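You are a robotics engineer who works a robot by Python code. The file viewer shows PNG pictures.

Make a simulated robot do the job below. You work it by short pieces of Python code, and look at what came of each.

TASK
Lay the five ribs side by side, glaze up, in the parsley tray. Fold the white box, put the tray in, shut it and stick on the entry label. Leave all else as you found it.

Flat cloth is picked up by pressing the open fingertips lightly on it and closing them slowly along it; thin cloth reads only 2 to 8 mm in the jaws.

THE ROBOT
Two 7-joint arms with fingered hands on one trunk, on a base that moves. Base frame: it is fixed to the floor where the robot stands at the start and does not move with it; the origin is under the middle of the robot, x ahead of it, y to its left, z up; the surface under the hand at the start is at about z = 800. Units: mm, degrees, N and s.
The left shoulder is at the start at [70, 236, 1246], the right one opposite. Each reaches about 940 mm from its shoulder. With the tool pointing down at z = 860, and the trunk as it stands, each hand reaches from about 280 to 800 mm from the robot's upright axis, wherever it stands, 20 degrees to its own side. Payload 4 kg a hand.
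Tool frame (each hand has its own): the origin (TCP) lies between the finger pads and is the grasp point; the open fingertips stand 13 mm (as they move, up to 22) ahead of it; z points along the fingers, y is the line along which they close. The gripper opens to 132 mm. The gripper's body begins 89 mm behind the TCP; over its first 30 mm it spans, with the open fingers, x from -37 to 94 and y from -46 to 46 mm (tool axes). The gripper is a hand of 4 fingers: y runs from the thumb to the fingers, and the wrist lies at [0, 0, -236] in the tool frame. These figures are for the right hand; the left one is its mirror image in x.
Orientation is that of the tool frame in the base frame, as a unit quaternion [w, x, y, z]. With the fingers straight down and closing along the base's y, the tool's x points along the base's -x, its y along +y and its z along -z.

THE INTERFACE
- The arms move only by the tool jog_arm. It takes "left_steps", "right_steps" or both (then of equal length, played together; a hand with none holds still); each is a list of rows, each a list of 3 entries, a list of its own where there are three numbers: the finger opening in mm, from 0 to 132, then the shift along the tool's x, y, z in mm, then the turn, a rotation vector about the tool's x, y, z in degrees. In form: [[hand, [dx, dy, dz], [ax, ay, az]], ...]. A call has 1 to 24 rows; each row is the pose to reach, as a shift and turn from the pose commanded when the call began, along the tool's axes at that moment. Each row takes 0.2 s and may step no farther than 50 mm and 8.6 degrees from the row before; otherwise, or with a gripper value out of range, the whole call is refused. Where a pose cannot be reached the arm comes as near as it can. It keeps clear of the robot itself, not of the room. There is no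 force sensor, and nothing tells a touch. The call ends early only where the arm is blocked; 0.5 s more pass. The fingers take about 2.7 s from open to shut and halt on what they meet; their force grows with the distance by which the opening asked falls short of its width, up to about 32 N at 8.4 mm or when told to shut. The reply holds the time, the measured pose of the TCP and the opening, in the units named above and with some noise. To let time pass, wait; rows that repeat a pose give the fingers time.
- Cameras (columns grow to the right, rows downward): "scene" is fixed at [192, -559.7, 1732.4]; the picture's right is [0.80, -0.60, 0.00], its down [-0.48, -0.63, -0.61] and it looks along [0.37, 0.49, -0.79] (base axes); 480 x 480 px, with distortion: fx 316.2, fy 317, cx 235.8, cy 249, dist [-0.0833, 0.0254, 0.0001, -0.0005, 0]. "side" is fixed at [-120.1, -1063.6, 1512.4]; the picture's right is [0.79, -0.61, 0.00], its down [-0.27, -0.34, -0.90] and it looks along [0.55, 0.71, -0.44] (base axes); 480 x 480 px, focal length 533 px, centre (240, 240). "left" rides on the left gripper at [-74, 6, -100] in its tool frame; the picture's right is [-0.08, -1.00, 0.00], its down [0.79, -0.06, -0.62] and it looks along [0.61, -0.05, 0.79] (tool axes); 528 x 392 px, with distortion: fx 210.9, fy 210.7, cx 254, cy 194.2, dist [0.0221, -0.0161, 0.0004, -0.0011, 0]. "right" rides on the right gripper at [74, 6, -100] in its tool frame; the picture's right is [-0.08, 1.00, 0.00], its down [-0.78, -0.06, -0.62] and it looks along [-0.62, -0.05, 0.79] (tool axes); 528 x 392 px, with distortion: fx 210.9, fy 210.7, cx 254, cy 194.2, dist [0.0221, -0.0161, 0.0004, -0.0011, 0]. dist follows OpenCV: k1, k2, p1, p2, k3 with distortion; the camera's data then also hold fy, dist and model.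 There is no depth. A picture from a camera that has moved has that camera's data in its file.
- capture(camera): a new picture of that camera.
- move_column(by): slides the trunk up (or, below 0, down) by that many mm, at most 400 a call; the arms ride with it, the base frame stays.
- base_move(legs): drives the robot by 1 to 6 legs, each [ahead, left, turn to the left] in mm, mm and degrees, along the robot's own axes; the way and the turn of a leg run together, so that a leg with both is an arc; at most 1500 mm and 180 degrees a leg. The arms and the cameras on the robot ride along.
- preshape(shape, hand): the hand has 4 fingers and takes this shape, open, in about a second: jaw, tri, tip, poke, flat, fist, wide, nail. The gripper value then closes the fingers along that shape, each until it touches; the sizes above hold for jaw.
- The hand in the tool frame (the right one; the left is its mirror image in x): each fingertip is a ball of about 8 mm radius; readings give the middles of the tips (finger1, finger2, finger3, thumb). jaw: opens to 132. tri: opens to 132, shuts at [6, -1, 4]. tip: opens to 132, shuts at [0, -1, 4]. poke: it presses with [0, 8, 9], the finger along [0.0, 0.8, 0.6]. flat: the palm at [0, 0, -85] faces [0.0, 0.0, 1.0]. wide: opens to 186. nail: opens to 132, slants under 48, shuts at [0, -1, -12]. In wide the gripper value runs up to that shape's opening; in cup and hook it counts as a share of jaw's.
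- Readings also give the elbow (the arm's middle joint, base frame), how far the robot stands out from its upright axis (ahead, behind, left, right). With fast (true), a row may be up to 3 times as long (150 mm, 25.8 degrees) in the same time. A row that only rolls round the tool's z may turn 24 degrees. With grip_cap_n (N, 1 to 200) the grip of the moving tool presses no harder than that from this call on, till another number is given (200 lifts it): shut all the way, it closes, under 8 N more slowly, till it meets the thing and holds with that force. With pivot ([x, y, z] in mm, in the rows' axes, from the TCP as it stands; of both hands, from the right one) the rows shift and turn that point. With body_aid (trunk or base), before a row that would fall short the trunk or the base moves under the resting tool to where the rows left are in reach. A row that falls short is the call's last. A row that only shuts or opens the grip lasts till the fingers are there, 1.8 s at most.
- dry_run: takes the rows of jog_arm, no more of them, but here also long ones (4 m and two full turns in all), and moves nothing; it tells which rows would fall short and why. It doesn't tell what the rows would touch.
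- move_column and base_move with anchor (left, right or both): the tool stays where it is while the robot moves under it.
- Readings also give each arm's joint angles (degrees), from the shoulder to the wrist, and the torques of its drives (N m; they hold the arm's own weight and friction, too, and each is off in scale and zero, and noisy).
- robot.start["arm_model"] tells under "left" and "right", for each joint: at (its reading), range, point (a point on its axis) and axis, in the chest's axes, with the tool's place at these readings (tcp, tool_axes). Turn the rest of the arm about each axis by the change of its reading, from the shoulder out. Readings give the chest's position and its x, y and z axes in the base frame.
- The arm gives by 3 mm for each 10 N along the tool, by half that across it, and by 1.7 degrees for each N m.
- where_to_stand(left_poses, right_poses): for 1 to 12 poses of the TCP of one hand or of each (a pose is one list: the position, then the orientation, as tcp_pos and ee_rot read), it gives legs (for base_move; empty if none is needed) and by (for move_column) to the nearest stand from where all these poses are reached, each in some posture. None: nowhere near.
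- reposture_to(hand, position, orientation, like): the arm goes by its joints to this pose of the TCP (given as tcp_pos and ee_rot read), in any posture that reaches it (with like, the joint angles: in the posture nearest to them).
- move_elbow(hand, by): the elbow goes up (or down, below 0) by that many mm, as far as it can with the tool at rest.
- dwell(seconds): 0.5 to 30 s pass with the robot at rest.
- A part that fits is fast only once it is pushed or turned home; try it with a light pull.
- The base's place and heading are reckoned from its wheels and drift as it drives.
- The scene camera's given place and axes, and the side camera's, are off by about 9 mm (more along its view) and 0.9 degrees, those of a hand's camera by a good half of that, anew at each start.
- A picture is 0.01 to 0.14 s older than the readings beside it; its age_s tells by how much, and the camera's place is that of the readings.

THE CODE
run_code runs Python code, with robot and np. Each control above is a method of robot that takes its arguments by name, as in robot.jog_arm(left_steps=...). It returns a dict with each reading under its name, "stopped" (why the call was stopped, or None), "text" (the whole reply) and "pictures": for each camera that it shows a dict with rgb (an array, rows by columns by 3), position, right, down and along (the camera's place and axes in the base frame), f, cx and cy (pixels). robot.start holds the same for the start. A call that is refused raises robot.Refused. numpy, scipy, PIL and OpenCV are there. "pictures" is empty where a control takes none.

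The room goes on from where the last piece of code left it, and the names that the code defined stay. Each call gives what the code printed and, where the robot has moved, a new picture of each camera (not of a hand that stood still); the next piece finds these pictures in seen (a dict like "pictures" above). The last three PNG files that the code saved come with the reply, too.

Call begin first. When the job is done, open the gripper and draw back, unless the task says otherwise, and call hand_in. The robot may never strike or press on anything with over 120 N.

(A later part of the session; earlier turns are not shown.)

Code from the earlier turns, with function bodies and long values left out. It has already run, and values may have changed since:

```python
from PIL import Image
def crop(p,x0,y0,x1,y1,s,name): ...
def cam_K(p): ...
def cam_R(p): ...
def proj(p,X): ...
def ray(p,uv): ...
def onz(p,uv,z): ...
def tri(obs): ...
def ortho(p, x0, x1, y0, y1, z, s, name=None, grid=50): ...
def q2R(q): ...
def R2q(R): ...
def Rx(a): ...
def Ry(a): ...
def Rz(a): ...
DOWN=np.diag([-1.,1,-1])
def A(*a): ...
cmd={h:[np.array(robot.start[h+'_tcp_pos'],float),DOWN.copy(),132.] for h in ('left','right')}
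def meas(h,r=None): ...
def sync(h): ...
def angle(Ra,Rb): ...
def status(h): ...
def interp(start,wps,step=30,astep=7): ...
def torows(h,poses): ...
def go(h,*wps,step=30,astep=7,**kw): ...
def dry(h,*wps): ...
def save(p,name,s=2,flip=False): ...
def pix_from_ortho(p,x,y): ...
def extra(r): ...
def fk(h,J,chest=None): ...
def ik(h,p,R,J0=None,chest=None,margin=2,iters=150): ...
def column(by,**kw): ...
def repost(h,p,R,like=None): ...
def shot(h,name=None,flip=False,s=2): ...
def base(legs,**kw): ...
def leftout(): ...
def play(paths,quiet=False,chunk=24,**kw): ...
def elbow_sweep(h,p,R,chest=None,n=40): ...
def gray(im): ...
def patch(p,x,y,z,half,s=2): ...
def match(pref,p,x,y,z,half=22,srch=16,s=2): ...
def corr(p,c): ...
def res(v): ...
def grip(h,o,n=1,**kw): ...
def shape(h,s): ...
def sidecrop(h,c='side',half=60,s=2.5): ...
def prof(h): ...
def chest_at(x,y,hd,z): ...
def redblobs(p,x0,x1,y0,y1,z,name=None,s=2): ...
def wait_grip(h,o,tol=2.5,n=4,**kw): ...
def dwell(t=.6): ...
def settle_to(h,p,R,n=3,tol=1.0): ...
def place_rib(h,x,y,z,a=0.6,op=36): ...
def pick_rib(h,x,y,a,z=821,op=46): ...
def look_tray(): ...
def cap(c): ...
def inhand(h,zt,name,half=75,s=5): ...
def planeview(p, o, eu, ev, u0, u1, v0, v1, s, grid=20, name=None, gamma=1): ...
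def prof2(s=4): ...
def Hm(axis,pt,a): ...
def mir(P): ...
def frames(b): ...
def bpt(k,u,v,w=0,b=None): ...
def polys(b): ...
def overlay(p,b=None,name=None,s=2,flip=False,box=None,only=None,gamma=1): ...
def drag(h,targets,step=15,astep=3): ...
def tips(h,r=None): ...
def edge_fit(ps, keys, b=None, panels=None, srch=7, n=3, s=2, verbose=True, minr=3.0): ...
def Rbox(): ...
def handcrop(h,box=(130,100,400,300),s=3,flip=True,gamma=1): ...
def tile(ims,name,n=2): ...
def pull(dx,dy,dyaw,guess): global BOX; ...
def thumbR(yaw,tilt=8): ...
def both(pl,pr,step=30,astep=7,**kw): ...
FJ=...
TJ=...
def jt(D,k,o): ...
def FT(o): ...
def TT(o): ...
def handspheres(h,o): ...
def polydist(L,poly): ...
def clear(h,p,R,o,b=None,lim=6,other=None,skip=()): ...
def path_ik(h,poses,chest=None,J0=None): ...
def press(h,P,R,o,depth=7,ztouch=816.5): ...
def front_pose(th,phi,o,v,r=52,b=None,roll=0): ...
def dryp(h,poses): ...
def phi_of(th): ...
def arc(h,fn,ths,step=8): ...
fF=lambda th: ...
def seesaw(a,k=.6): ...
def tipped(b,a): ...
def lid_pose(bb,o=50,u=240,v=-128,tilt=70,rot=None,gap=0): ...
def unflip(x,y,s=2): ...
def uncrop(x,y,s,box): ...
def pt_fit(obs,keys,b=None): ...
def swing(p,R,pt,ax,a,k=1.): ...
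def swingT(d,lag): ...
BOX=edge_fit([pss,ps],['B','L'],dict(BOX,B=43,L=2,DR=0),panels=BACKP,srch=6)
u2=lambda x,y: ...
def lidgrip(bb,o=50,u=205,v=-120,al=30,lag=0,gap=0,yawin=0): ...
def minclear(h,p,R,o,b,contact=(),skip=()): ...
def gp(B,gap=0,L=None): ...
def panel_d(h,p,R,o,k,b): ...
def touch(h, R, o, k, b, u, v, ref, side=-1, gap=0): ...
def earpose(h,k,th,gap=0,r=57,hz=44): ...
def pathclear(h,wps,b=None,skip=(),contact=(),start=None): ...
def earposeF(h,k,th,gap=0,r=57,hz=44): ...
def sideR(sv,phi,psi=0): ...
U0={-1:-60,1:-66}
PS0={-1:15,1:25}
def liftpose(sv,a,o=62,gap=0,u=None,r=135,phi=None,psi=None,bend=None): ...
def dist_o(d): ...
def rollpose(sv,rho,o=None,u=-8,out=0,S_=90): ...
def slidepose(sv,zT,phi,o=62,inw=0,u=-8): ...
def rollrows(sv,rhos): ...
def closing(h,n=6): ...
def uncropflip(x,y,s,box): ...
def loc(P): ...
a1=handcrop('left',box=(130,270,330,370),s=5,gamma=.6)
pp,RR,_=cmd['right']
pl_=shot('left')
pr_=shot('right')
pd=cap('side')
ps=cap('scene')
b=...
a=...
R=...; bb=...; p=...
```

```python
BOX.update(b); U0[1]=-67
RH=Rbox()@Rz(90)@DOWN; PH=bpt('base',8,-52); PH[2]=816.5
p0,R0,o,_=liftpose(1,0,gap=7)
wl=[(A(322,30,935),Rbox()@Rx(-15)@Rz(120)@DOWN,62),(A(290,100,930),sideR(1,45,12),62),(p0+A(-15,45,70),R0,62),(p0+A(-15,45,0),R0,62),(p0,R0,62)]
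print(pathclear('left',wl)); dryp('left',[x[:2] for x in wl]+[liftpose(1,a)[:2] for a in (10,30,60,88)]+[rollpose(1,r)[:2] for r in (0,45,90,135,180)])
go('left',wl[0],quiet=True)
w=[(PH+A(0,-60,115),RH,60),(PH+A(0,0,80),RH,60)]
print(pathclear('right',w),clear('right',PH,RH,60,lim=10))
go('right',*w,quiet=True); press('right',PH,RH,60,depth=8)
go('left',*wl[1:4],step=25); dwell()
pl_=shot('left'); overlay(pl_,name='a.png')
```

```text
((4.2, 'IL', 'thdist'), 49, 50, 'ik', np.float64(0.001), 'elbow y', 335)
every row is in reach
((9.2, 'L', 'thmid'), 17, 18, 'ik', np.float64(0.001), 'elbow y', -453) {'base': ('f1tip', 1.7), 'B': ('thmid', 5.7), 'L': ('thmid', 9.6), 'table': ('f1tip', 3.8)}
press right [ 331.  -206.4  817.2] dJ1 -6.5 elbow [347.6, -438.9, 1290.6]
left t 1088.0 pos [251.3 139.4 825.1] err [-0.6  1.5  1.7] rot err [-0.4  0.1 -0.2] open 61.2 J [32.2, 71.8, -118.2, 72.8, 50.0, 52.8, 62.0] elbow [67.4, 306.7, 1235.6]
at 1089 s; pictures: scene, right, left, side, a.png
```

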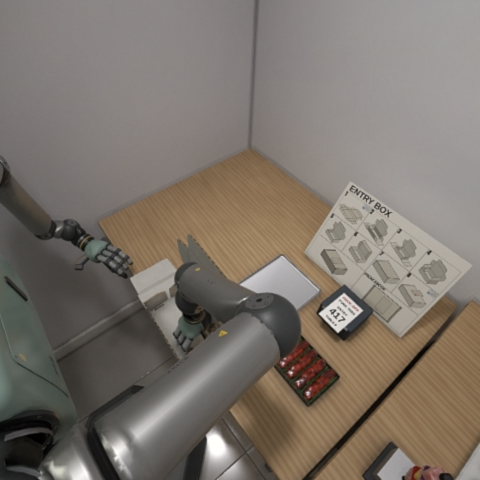

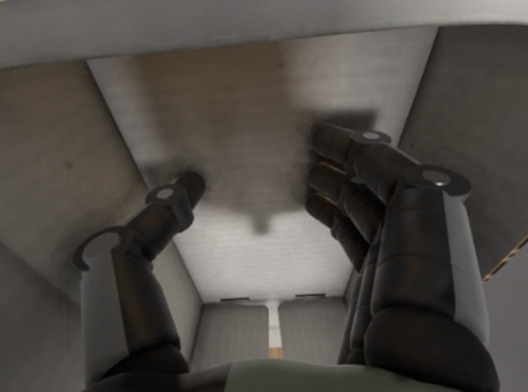

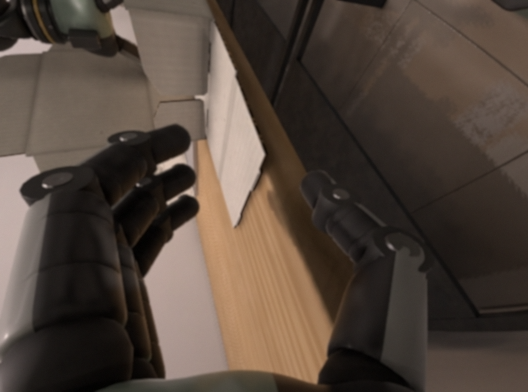

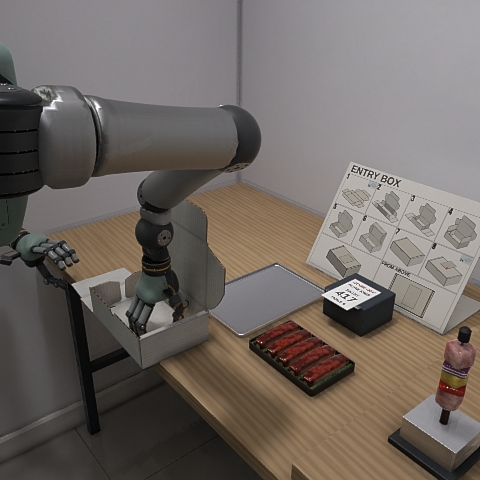

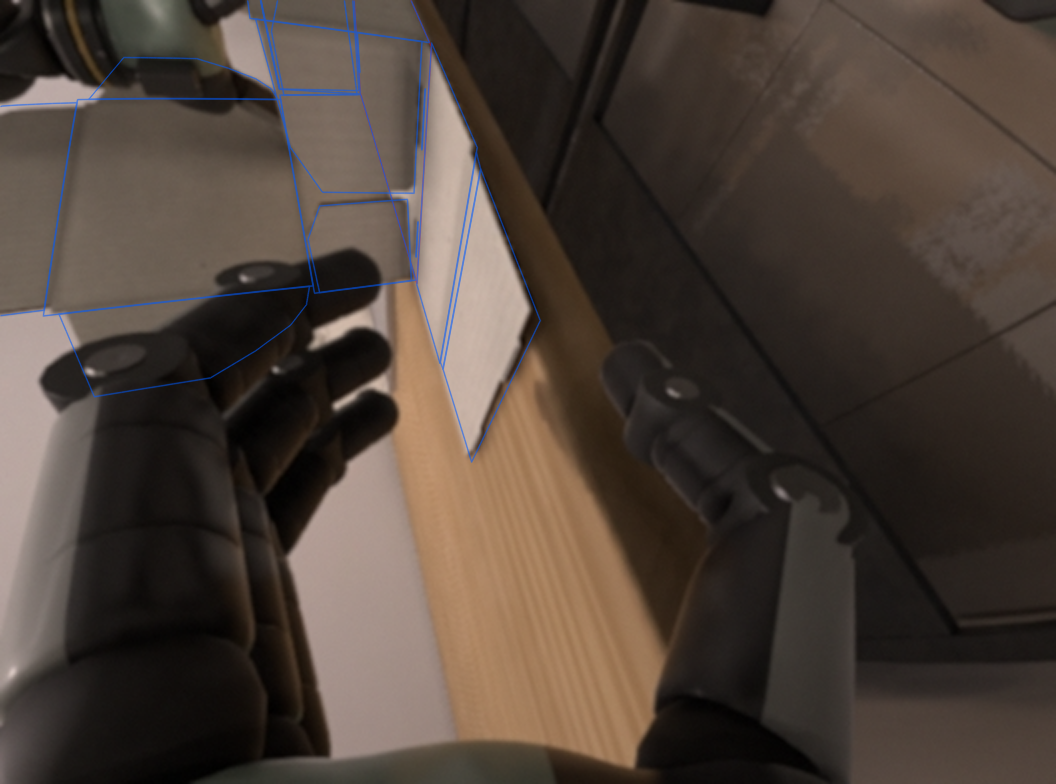

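```python
go('left',wl[4],step=12); dwell()
go('left',*[liftpose(1,a)[:3] for a in (0,4,8,12,16,20)],step=10); dwell()
pl_=shot('left'); im1=overlay(pl_,liftpose(1,20)[3])
go('left',*[liftpose(1,a)[:3] for a in list(range(25,86,5))+[89]],step=12); dwell()
pl_=shot('left'); pr_=shot('right'); bb=liftpose(1,89)[3]; bb['EFL']=89
tile([im1,overlay(pl_,bb)],'a.png',1); overlay(pr_,bb,flip=True,name='b.png')
```

```text
left t 1089.9 pos [266.3  92.  823.8] err [-0.6 -0.9  0.4] rot err [-0.3 -0.  -0.1] open 61.2 J [38.5, 71.6, -121.6, 81.0, 41.8, 46.8, 55.1] elbow [79.0, 307.9, 1240.9]
left t 1093.1 pos [281.8  86.1 891.5] err [0.2 0.4 1.7] rot err [-0.1  0.1  0.1] open 61.9 J [55.2, 79.8, -124.5, 90.5, 21.1, 54.6, 45.1] elbow [70.6, 328.7, 1295.0]
left t 1099.3 pos [319.  -39.6 979.8] err [0.1 2.1 1.5] rot err [-0.   0.1  0.2] open 61.7 J [70.0, 73.7, -120.7, 101.5, -0.5, 55.7, 40.3] elbow [118.4, 312.2, 1298.7]
at 1100 s; pictures: scene, left, side, a.png, b.png
```

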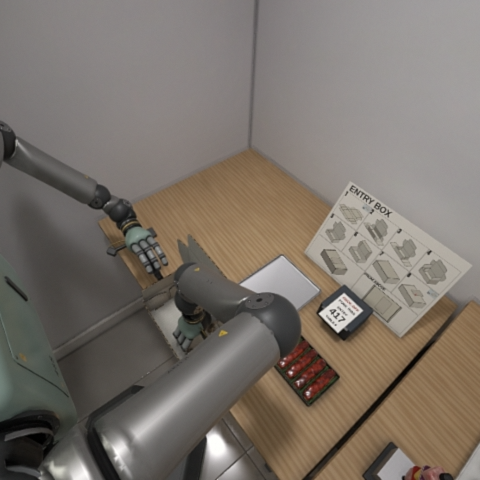

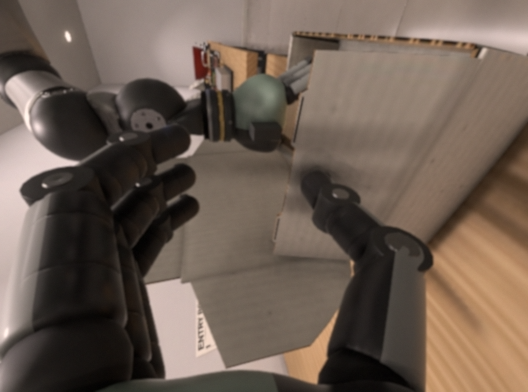

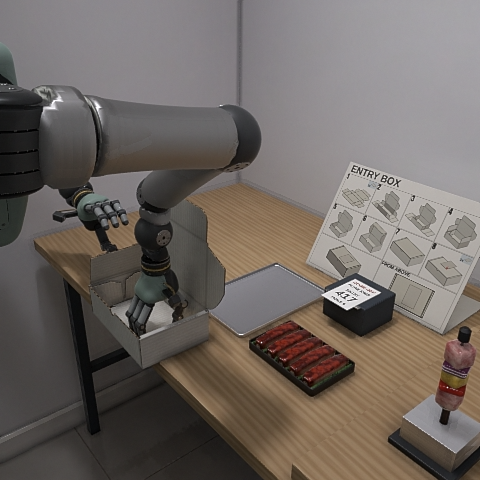

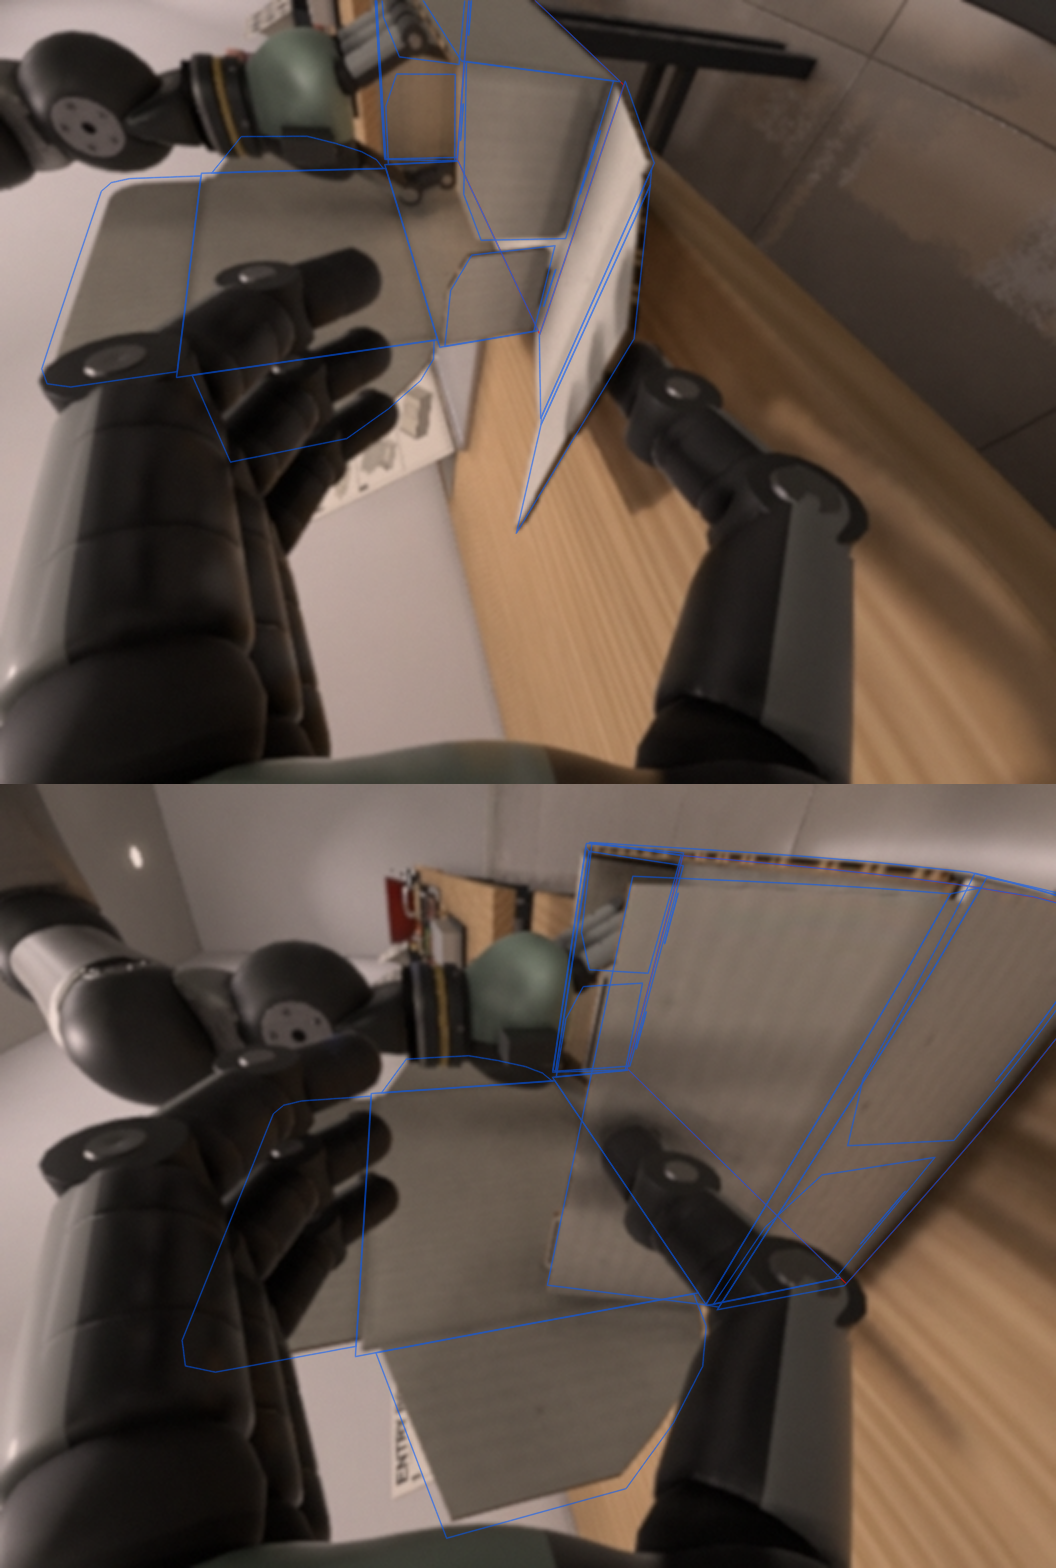

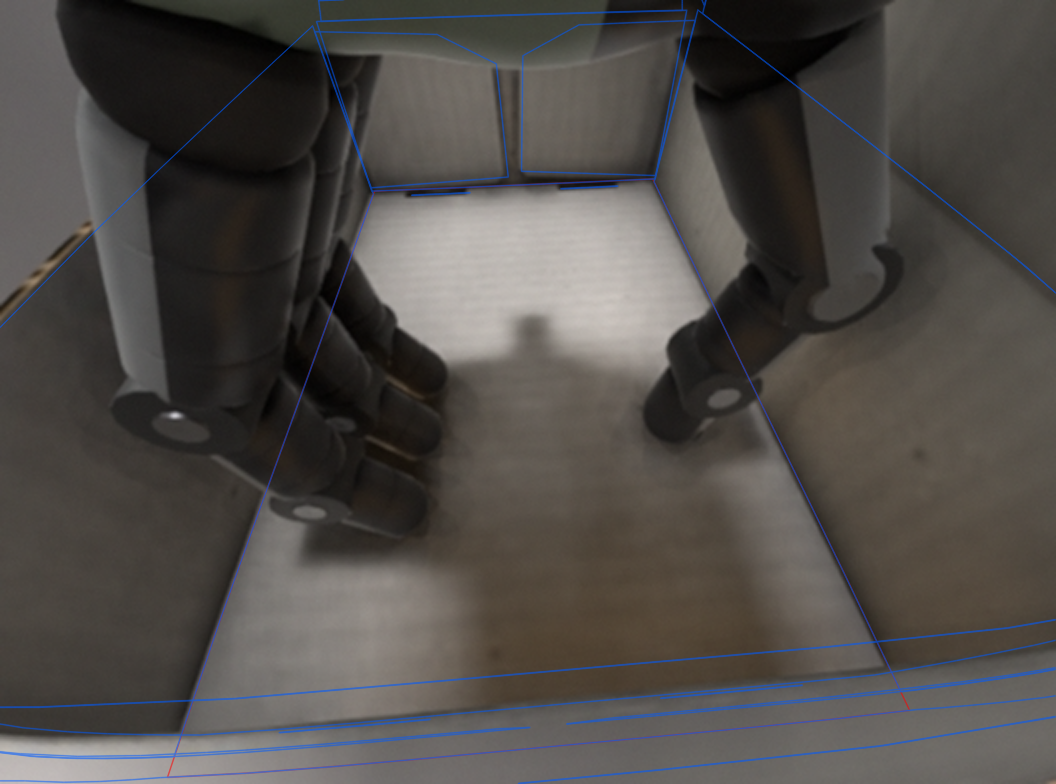

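```python
w=[slidepose(1,112,92,inw=6),slidepose(1,88,98,inw=2),slidepose(1,66,97,inw=1),rollpose(1,0,o=62)[:3]]
dryp('left',[x[:2] for x in w])
go('left',*w,step=10,astep=4); dwell()
pl_=shot('left'); im1=overlay(pl_,rollpose(1,0)[3])
go('left',*[rollpose(1,r,o=62)[:3] for r in range(10,101,10)],step=10,astep=4); dwell()
pl_=shot('left'); im2=overlay(pl_,rollpose(1,100)[3])
tile([im1,im2],'a.png',1)
```

```text
every row is in reach
left t 1103.2 pos [320.7 -19.2 897.2] err [ 1.5 -1.1  0.4] rot err [-0.5  0.2  0. ] open 64.3 J [39.8, 58.9, -103.7, 72.8, 26.4, 75.8, 53.6] elbow [135.2, 269.7, 1191.5]
left t 1109.0 pos [320.5 -57.  871.5] err [1.8 0.4 2.6] rot err [-0.5 -0.2  0.2] open 62.6 J [80.6, 59.7, -120.1, 117.2, -38.2, -5.5, 47.5] elbow [201.0, 276.1, 1315.0]
at 1110 s; pictures: scene, right, left, side, a.png
```

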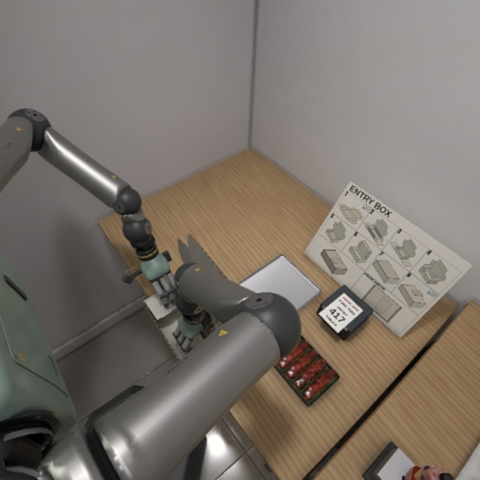

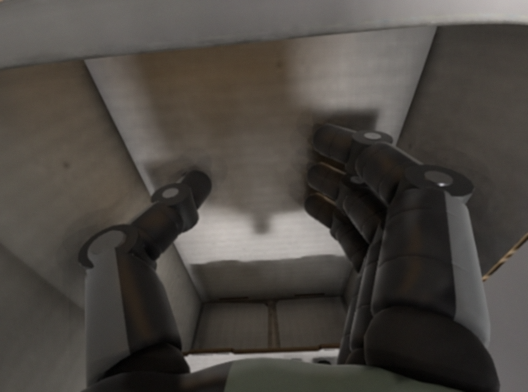

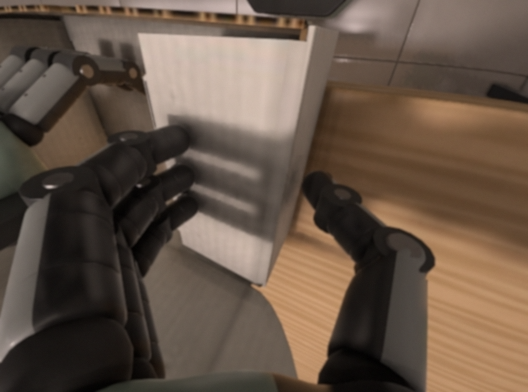

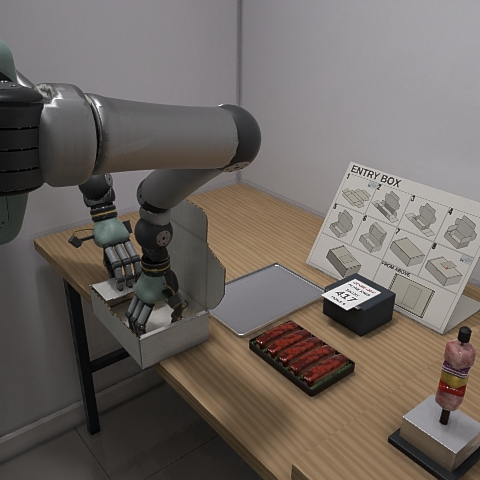

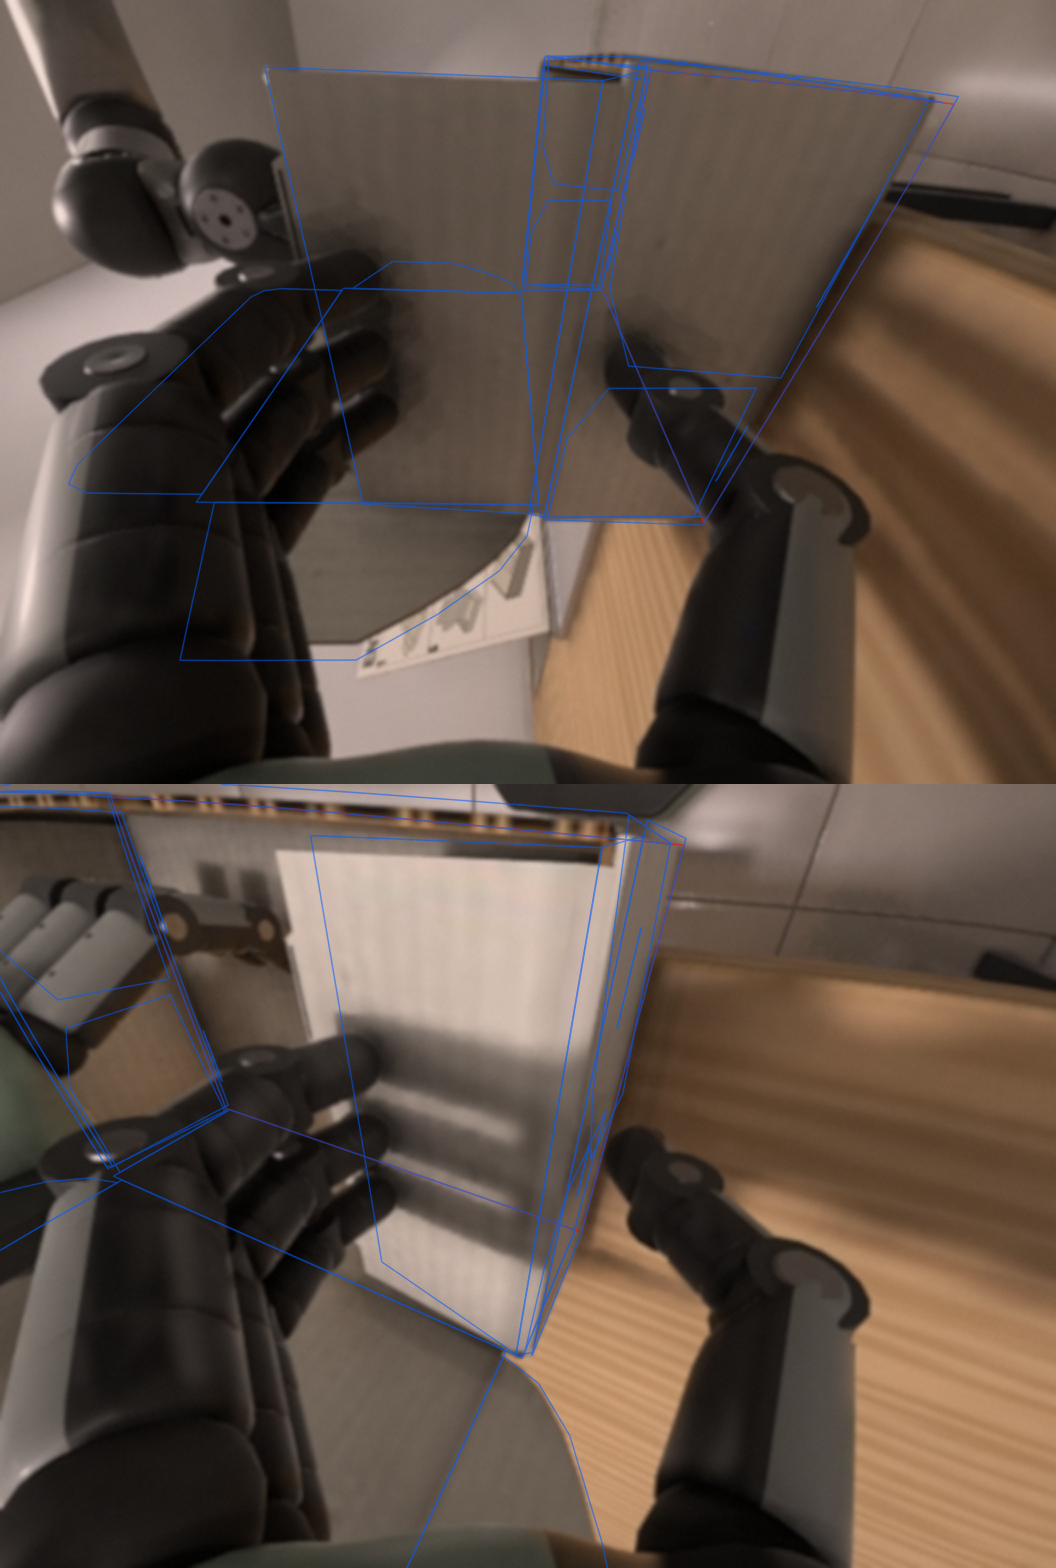

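```python
go('left',*rollrows(1,[112,123,133,142,150,158,165]),step=10,astep=6,grip_cap_n=20); closing('left',5)
def lockpose(sv,v,z,phi):
    P=bpt('base',-8,sv*v); P[2]=z; return P,sideR(sv,phi)
go('left',(*lockpose(1,116.5,840.5,0),12),step=3,astep=2); closing('left',4)
go('left',(*lockpose(1,117.5,841,2),0),step=3,astep=2); closing('left',3)
go('left',(*lockpose(1,119,841.5,6),0),(*lockpose(1,119,841.5,6),0),step=3,astep=2,grip_cap_n=30); closing('left',4)
a=handcrop('right',box=(160,250,380,350),s=5,gamma=.6); b_=handcrop('left',box=(150,20,350,340),s=3,gamma=.7)
Image.fromarray(a).save('a.png'); Image.fromarray(b_).save('b.png')
```

```text
left t 1112.8 pos [320.3 -45.1 842.3] err [ 1.4 -2.7  4.4] rot err [-0.4  0.2 -0.1] open 25.2 J [82.3, 35.3, -122.6, 113.4, -62.7, -21.2, 75.1] elbow [298.5, 164.5, 1303.9]
[24.8, 24.8, 24.8, 24.8, 24.8] [[-23.3, 21.4, 4.6], [0.3, 21.5, 5.6], [23.1, 21.1, 4.9], [0.5, -18.6, 2.1]] [320.4, -45.0, 842.4]
left t 1116.9 pos [320.7 -40.7 842.9] err [ 1.8 -1.2  2.4] rot err [-0.2 -0.1 -0.2] open 22.0 J [82.1, 41.5, -122.3, 115.0, -57.0, -20.5, 68.1] elbow [278.2, 197.8, 1303.8]
[20.6, 20.2, 20.2, 20.2] [[-22.9, 19.6, 5.9], [-0.8, 20.2, 5.9], [23.0, 19.4, 5.1], [-0.6, -15.0, 2.1]] [320.7, -40.9, 842.9]
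left t 1119.8 pos [319.3 -40.2 842.5] err [ 0.3 -1.7  1.5] rot err [-0.4  0.1  0. ] open 19.7 J [81.9, 43.6, -122.1, 115.2, -54.9, -19.6, 65.5] elbow [269.4, 208.4, 1307.0]
[19.7, 19.5, 19.1] [[-23.2, 19.5, 6.3], [-0.8, 20.2, 5.9], [23.0, 19.4, 5.1], [0.1, -14.1, 0.9]] [319.4, -39.8, 842.4]
left t 1122.3 pos [319.7 -37.3 840.5] err [ 0.7 -0.3 -1. ] rot err [ 0.  -0.1  0.3] open 15.4 J [81.3, 47.6, -122.0, 115.4, -50.9, -18.3, 60.5] elbow [253.2, 230.5, 1306.8]
[15.2, 15.4, 15.4, 15.4] [[-22.9, 13.2, 3.8], [0.0, 11.9, 3.3], [23.1, 12.7, 4.4], [-0.1, -8.8, -0.1]] [320.0, -37.7, 840.6]
at 1125 s; pictures: scene, left, side, a.png, b.png
```

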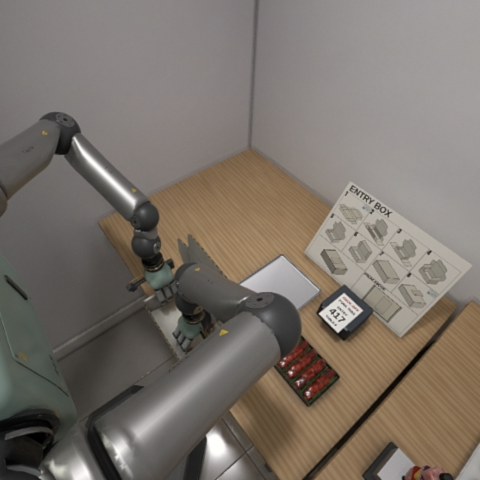

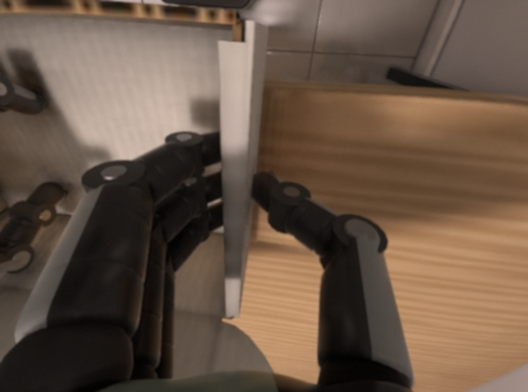

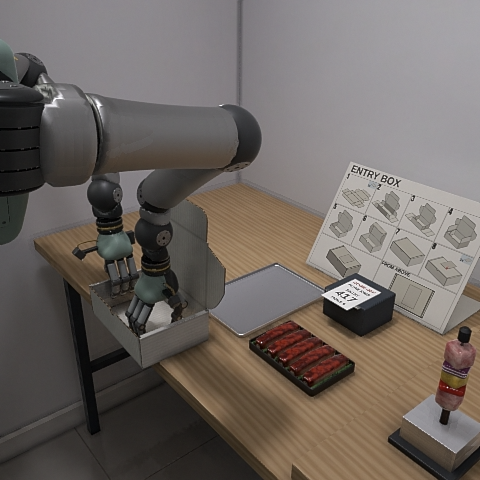

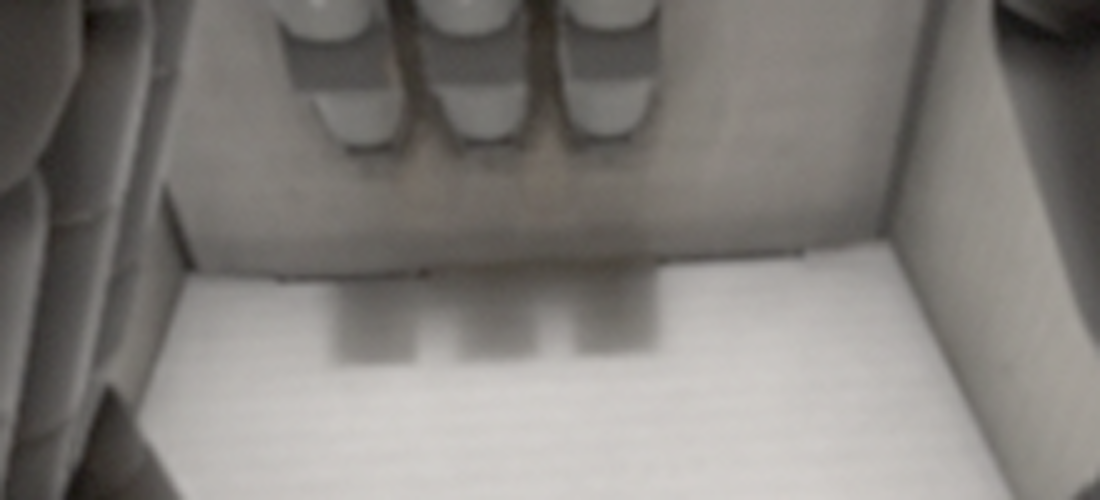

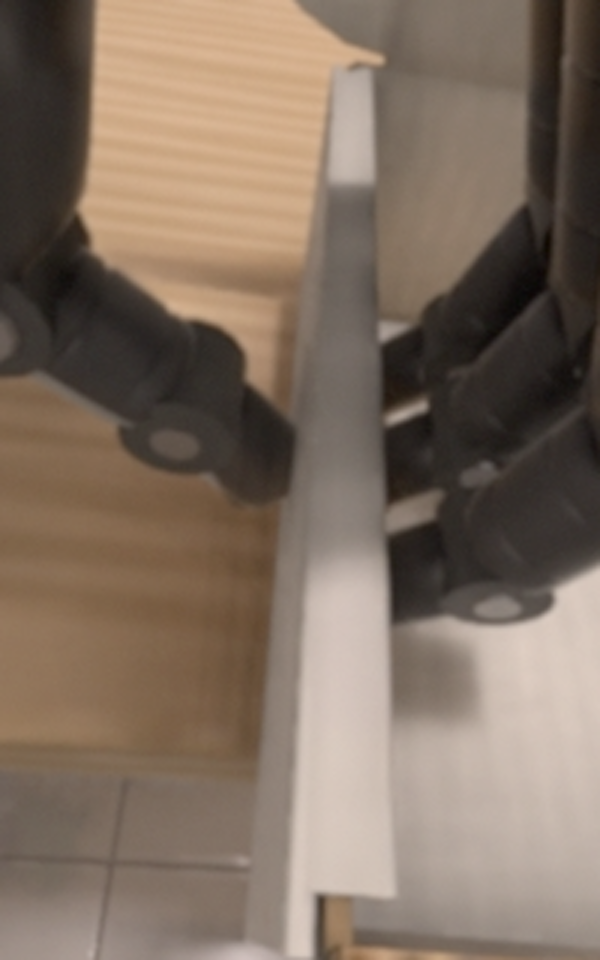

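```python
go('left',(*lockpose(1,120,844,11),0),(*lockpose(1,120,844,11),0),step=3,astep=2); closing('left',4)
a=handcrop('right',box=(160,250,380,350),s=5,gamma=.6)
Image.fromarray(a).save('a.png')
```

```text
left t 1125.6 pos [319.7 -35.6 842.7] err [ 0.7  0.4 -1.3] rot err [0.1 0.2 0.2] open 13.6 J [80.6, 51.8, -121.4, 115.3, -46.6, -14.9, 54.9] elbow [235.7, 246.1, 1306.1]
[12.6, 12.6, 12.6, 12.6] [[-23.6, 12.5, 5.3], [0.2, 12.2, 5.1], [23.1, 12.7, 4.4], [0.4, -9.3, 0.4]] [319.9, -35.8, 842.8]
at 1128 s; pictures: scene, left, side, a.png
```

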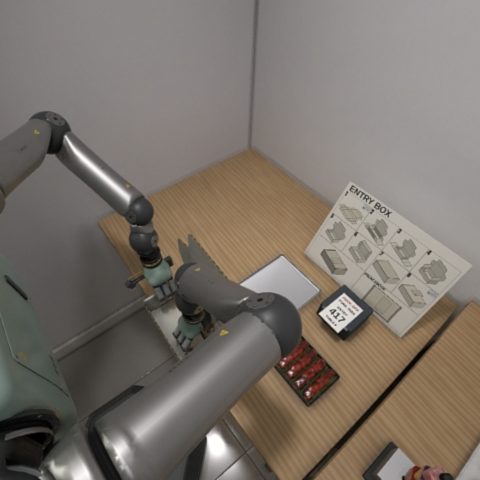

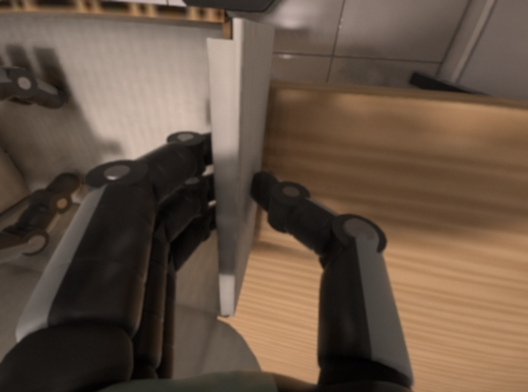

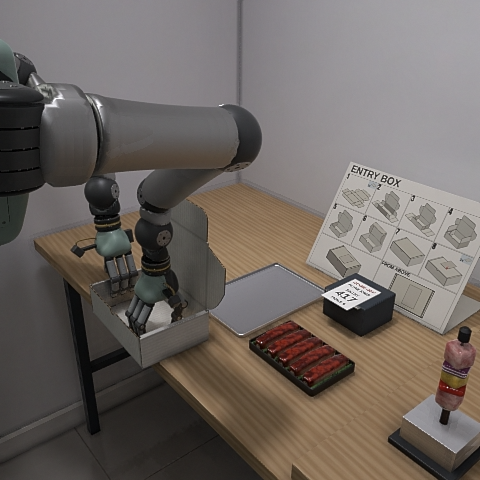

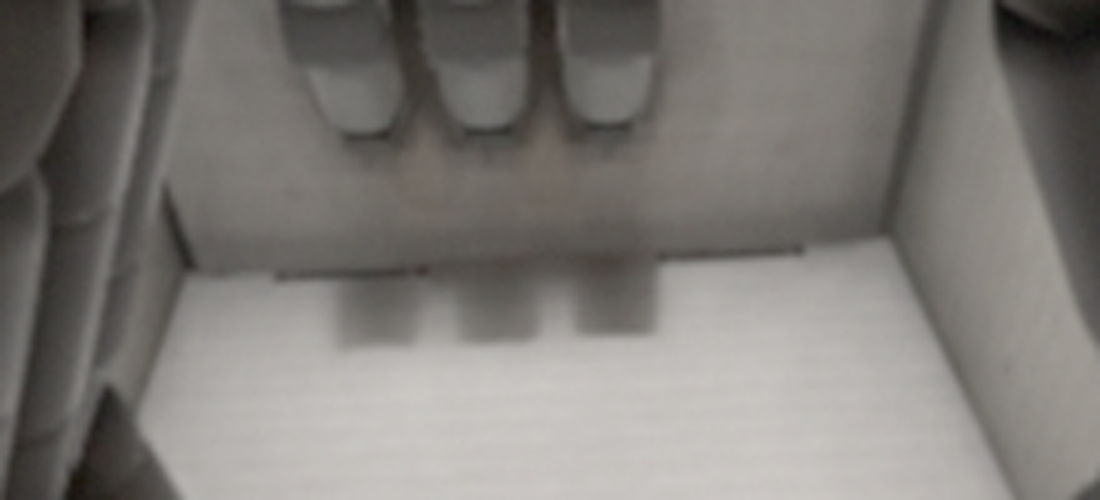

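```python
go('left',(*lockpose(1,119.5,839,2),0),step=3,astep=2); closing('left',3)
a0=handcrop('right',box=(160,250,380,350),s=5,gamma=.6)
wait_grip('left',24,n=5); closing('left',2)
a1=handcrop('right',box=(160,250,380,350),s=5,gamma=.6)
wait_grip('left',50,n=5); go('left',(*lockpose(1,119.5,840,-3),50)); dwell(1.0)
a=handcrop('right',box=(160,250,380,350),s=5,gamma=.6); tile([a0,a1,a],'b.png',1)
pl_=shot('left'); bb=dict(BOX,SL=90,PL=90,IL=90,EFL=90,EBL=90); overlay(pl_,bb,flip=True,name='a.png',s=2)
```

```text
left t 1129.3 pos [320.1 -36.6 841.2] err [ 1.1 -0.1  2.2] rot err [-0.3 -0.   0.1] open 12.3 J [82.6, 43.9, -123.0, 115.2, -54.3, -19.4, 65.3] elbow [271.3, 210.3, 1310.4]
[12.3, 12.3, 12.3] [[-22.1, 12.2, 4.5], [0.2, 12.2, 3.8], [23.1, 12.7, 4.4], [0.4, -9.3, 0.4]] [319.9, -36.4, 841.2]
[24.1, 24.1] [[-22.7, 19.8, 5.0], [-0.2, 19.4, 4.9], [22.3, 19.6, 4.9], [0.9, -21.6, 3.0]] [318.9, -35.7, 840.6]
left t 1135.8 pos [319.8 -36.4 841.2] err [0.8 0.1 1.2] rot err [-0.5  0.3  0.2] open 49.9 J [82.8, 39.1, -123.0, 114.4, -59.7, -20.5, 71.2] elbow [290.5, 186.9, 1306.2]
at 1137 s; pictures: scene, left, side, b.png, a.png
```

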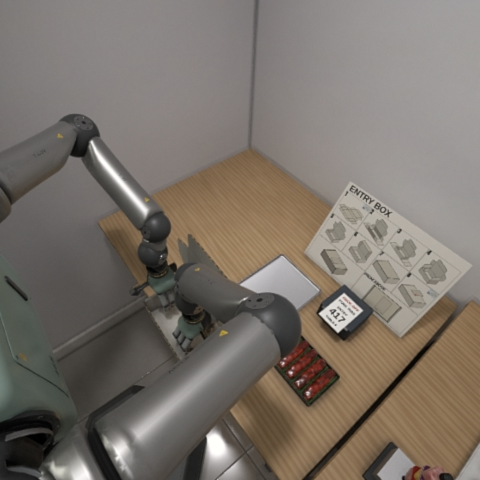

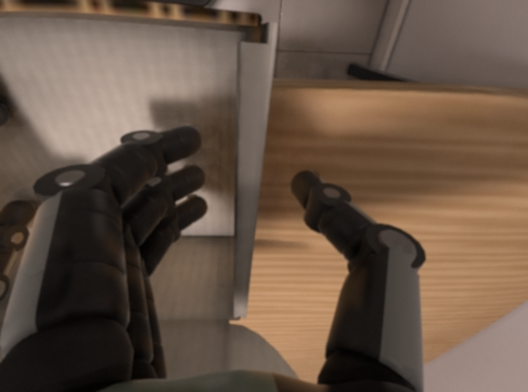

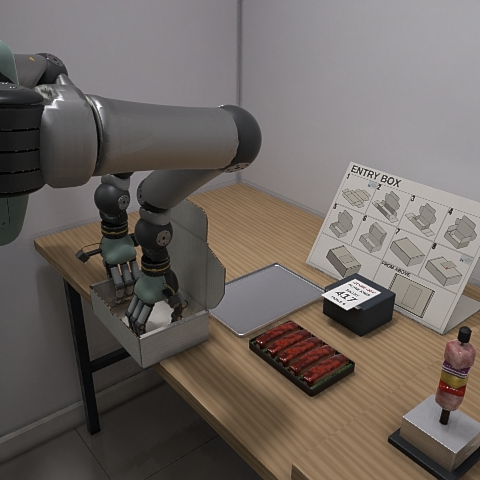

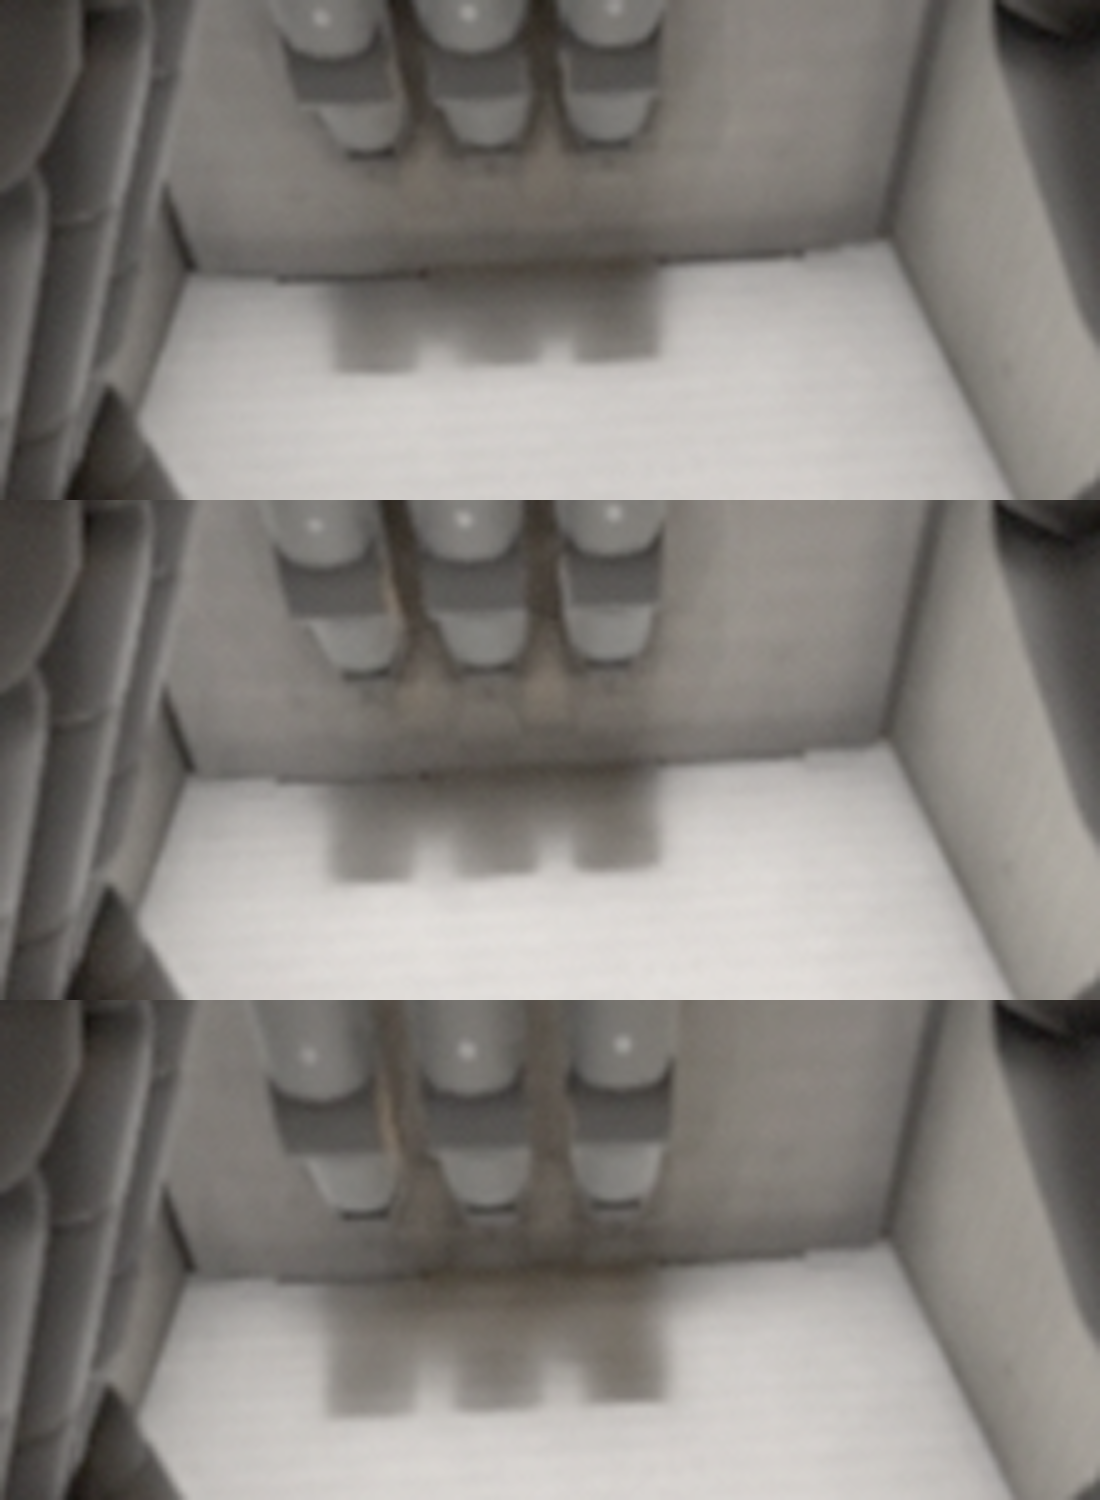

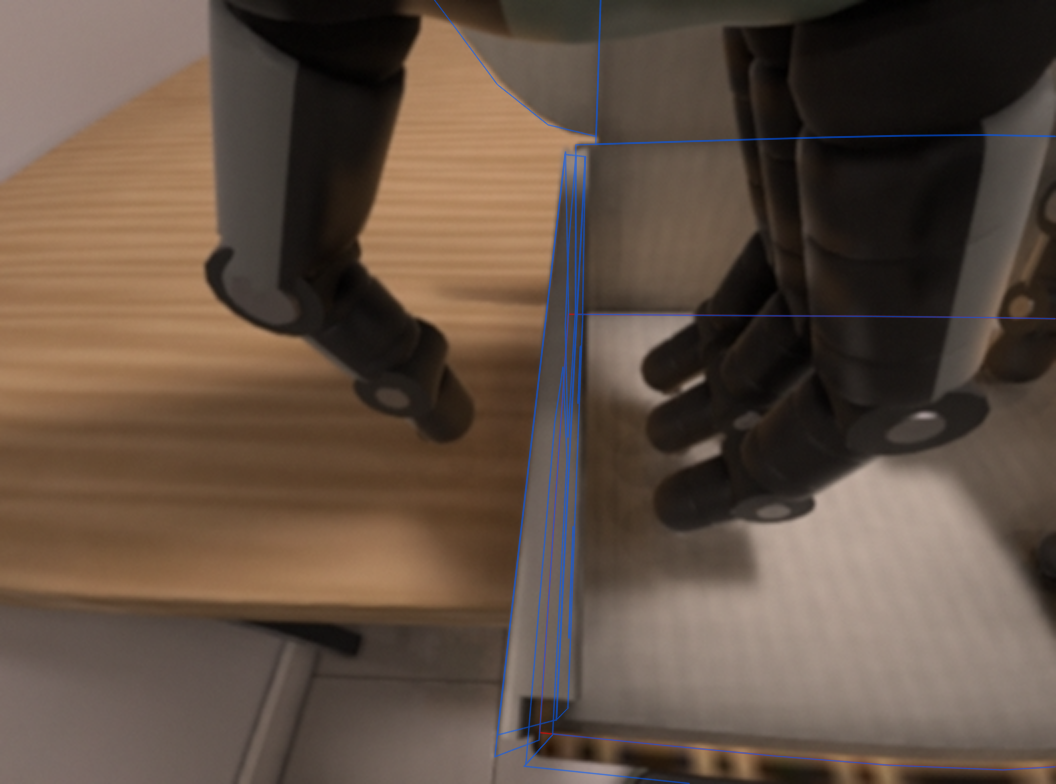

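```python
BOX.update(SL=90,PL=90,IL=90,EFL=90,EBL=90,B=87.5,F=88.5)
go('left',(*lockpose(1,119.5,845,0),30),quiet=True); wait_grip('left',30)
p,R,o=cmd['right']
go('right',(p+A(0,0,20),R,60),(p+A(-5,0,100),R,60),(A(330,-330,940),R,60),quiet=True)
r=grip('left',0,4,grip_cap_n=8); closing('left',3)
p,R,o=cmd['left']
go('left',(p+A(44,0,0.5),Rz(0.8)@R,0),step=8); dwell()
wait_grip('left',40,n=5)
p,R,o=cmd['left']
go('left',(p+A(0,0,60),R,40),(A(355,0,930),Rz(0)@Rx(-10)@Rz(135)@DOWN,60),(A(360,0,930),Rx(-10)@Rz(90)@DOWN,60),quiet=True)
go('right',(A(360,-290,930),Rx(10)@Rz(90)@DOWN,60),quiet=True); dwell()
BOX.update(x=BOX['x']+45.5,yaw=0)
pl_=shot('left'); pr_=shot('right'); pd=cap('side'); ps=cap('scene')
ERECT=[('base',[0,1,2,3]),('SL',[2]),('SR',[0,2]),('DL',[1,2,3,4,5]),('DR',[1,2,3,4,5]),('F',[1])]
b=edge_fit([pl_,pr_],['x','y','yaw','B','F'],BOX,panels=[('base',[1,3]),('DL',[1,2,3,4,5]),('DR',[1,2,3,4,5]),('F',[1]),('PL',[1,3]),('PR',[1,3])],srch=5)
tile([overlay(pl_,b,flip=True),overlay(pr_,b,flip=True)],'a.png',1);overlay(pd,b,name='c.png',s=5,box=(70,170,270,390))
for o in (120,126,132):
    print(o,{q:jt(FJ,q,o)[1:].round(1).tolist() for q in FJ},{q:jt(TJ,q,o)[1:].round(1).tolist() for q in TJ})
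```

```text
[7.5, 7.5, 7.5] [[-23.0, 10.0, 4.0], [-0.1, 9.7, 5.7], [23.7, 10.4, 5.3], [-0.2, -13.5, 2.4]] [319.4, -36.5, 845.7]
left t 1146.7 pos [363.6 -36.3 846.1] err [0.6 0.2 0.6] rot err [-0.3  0.  -0.3] open 7.6 J [83.0, 40.1, -120.8, 107.9, -57.0, -15.5, 64.3] elbow [283.1, 193.8, 1313.6]
{'x': 367.0, 'y': -154.2, 'yaw': -2.2, 'B': 86.4, 'F': 89.6} 141 inl 67
120 {'tip': [68.0, 5.3], 'dip': [67.7, -16.0], 'pip': [59.7, -50.0], 'mcp': [25.0, -92.0]} {'tip': [-70.0, 3.2], 'dip': [-69.6, -16.4], 'pip': [-62.3, -50.6], 'mcp': [-24.0, -93.0]}
126 {'tip': [71.0, 5.2], 'dip': [68.8, -16.0], 'pip': [58.8, -49.5], 'mcp': [25.0, -92.0]} {'tip': [-72.8, 3.6], 'dip': [-70.8, -16.2], 'pip': [-61.2, -49.8], 'mcp': [-24.0, -93.0]}
132 {'tip': [74.0, 5.0], 'dip': [70.0, -16.0], 'pip': [58.0, -49.0], 'mcp': [25.0, -92.0]} {'tip': [-75.5, 4.0], 'dip': [-72.0, -16.0], 'pip': [-60.0, -49.0], 'mcp': [-24.0, -93.0]}
at 1154 s; pictures: scene, right, left, side, a.png, c.png
```

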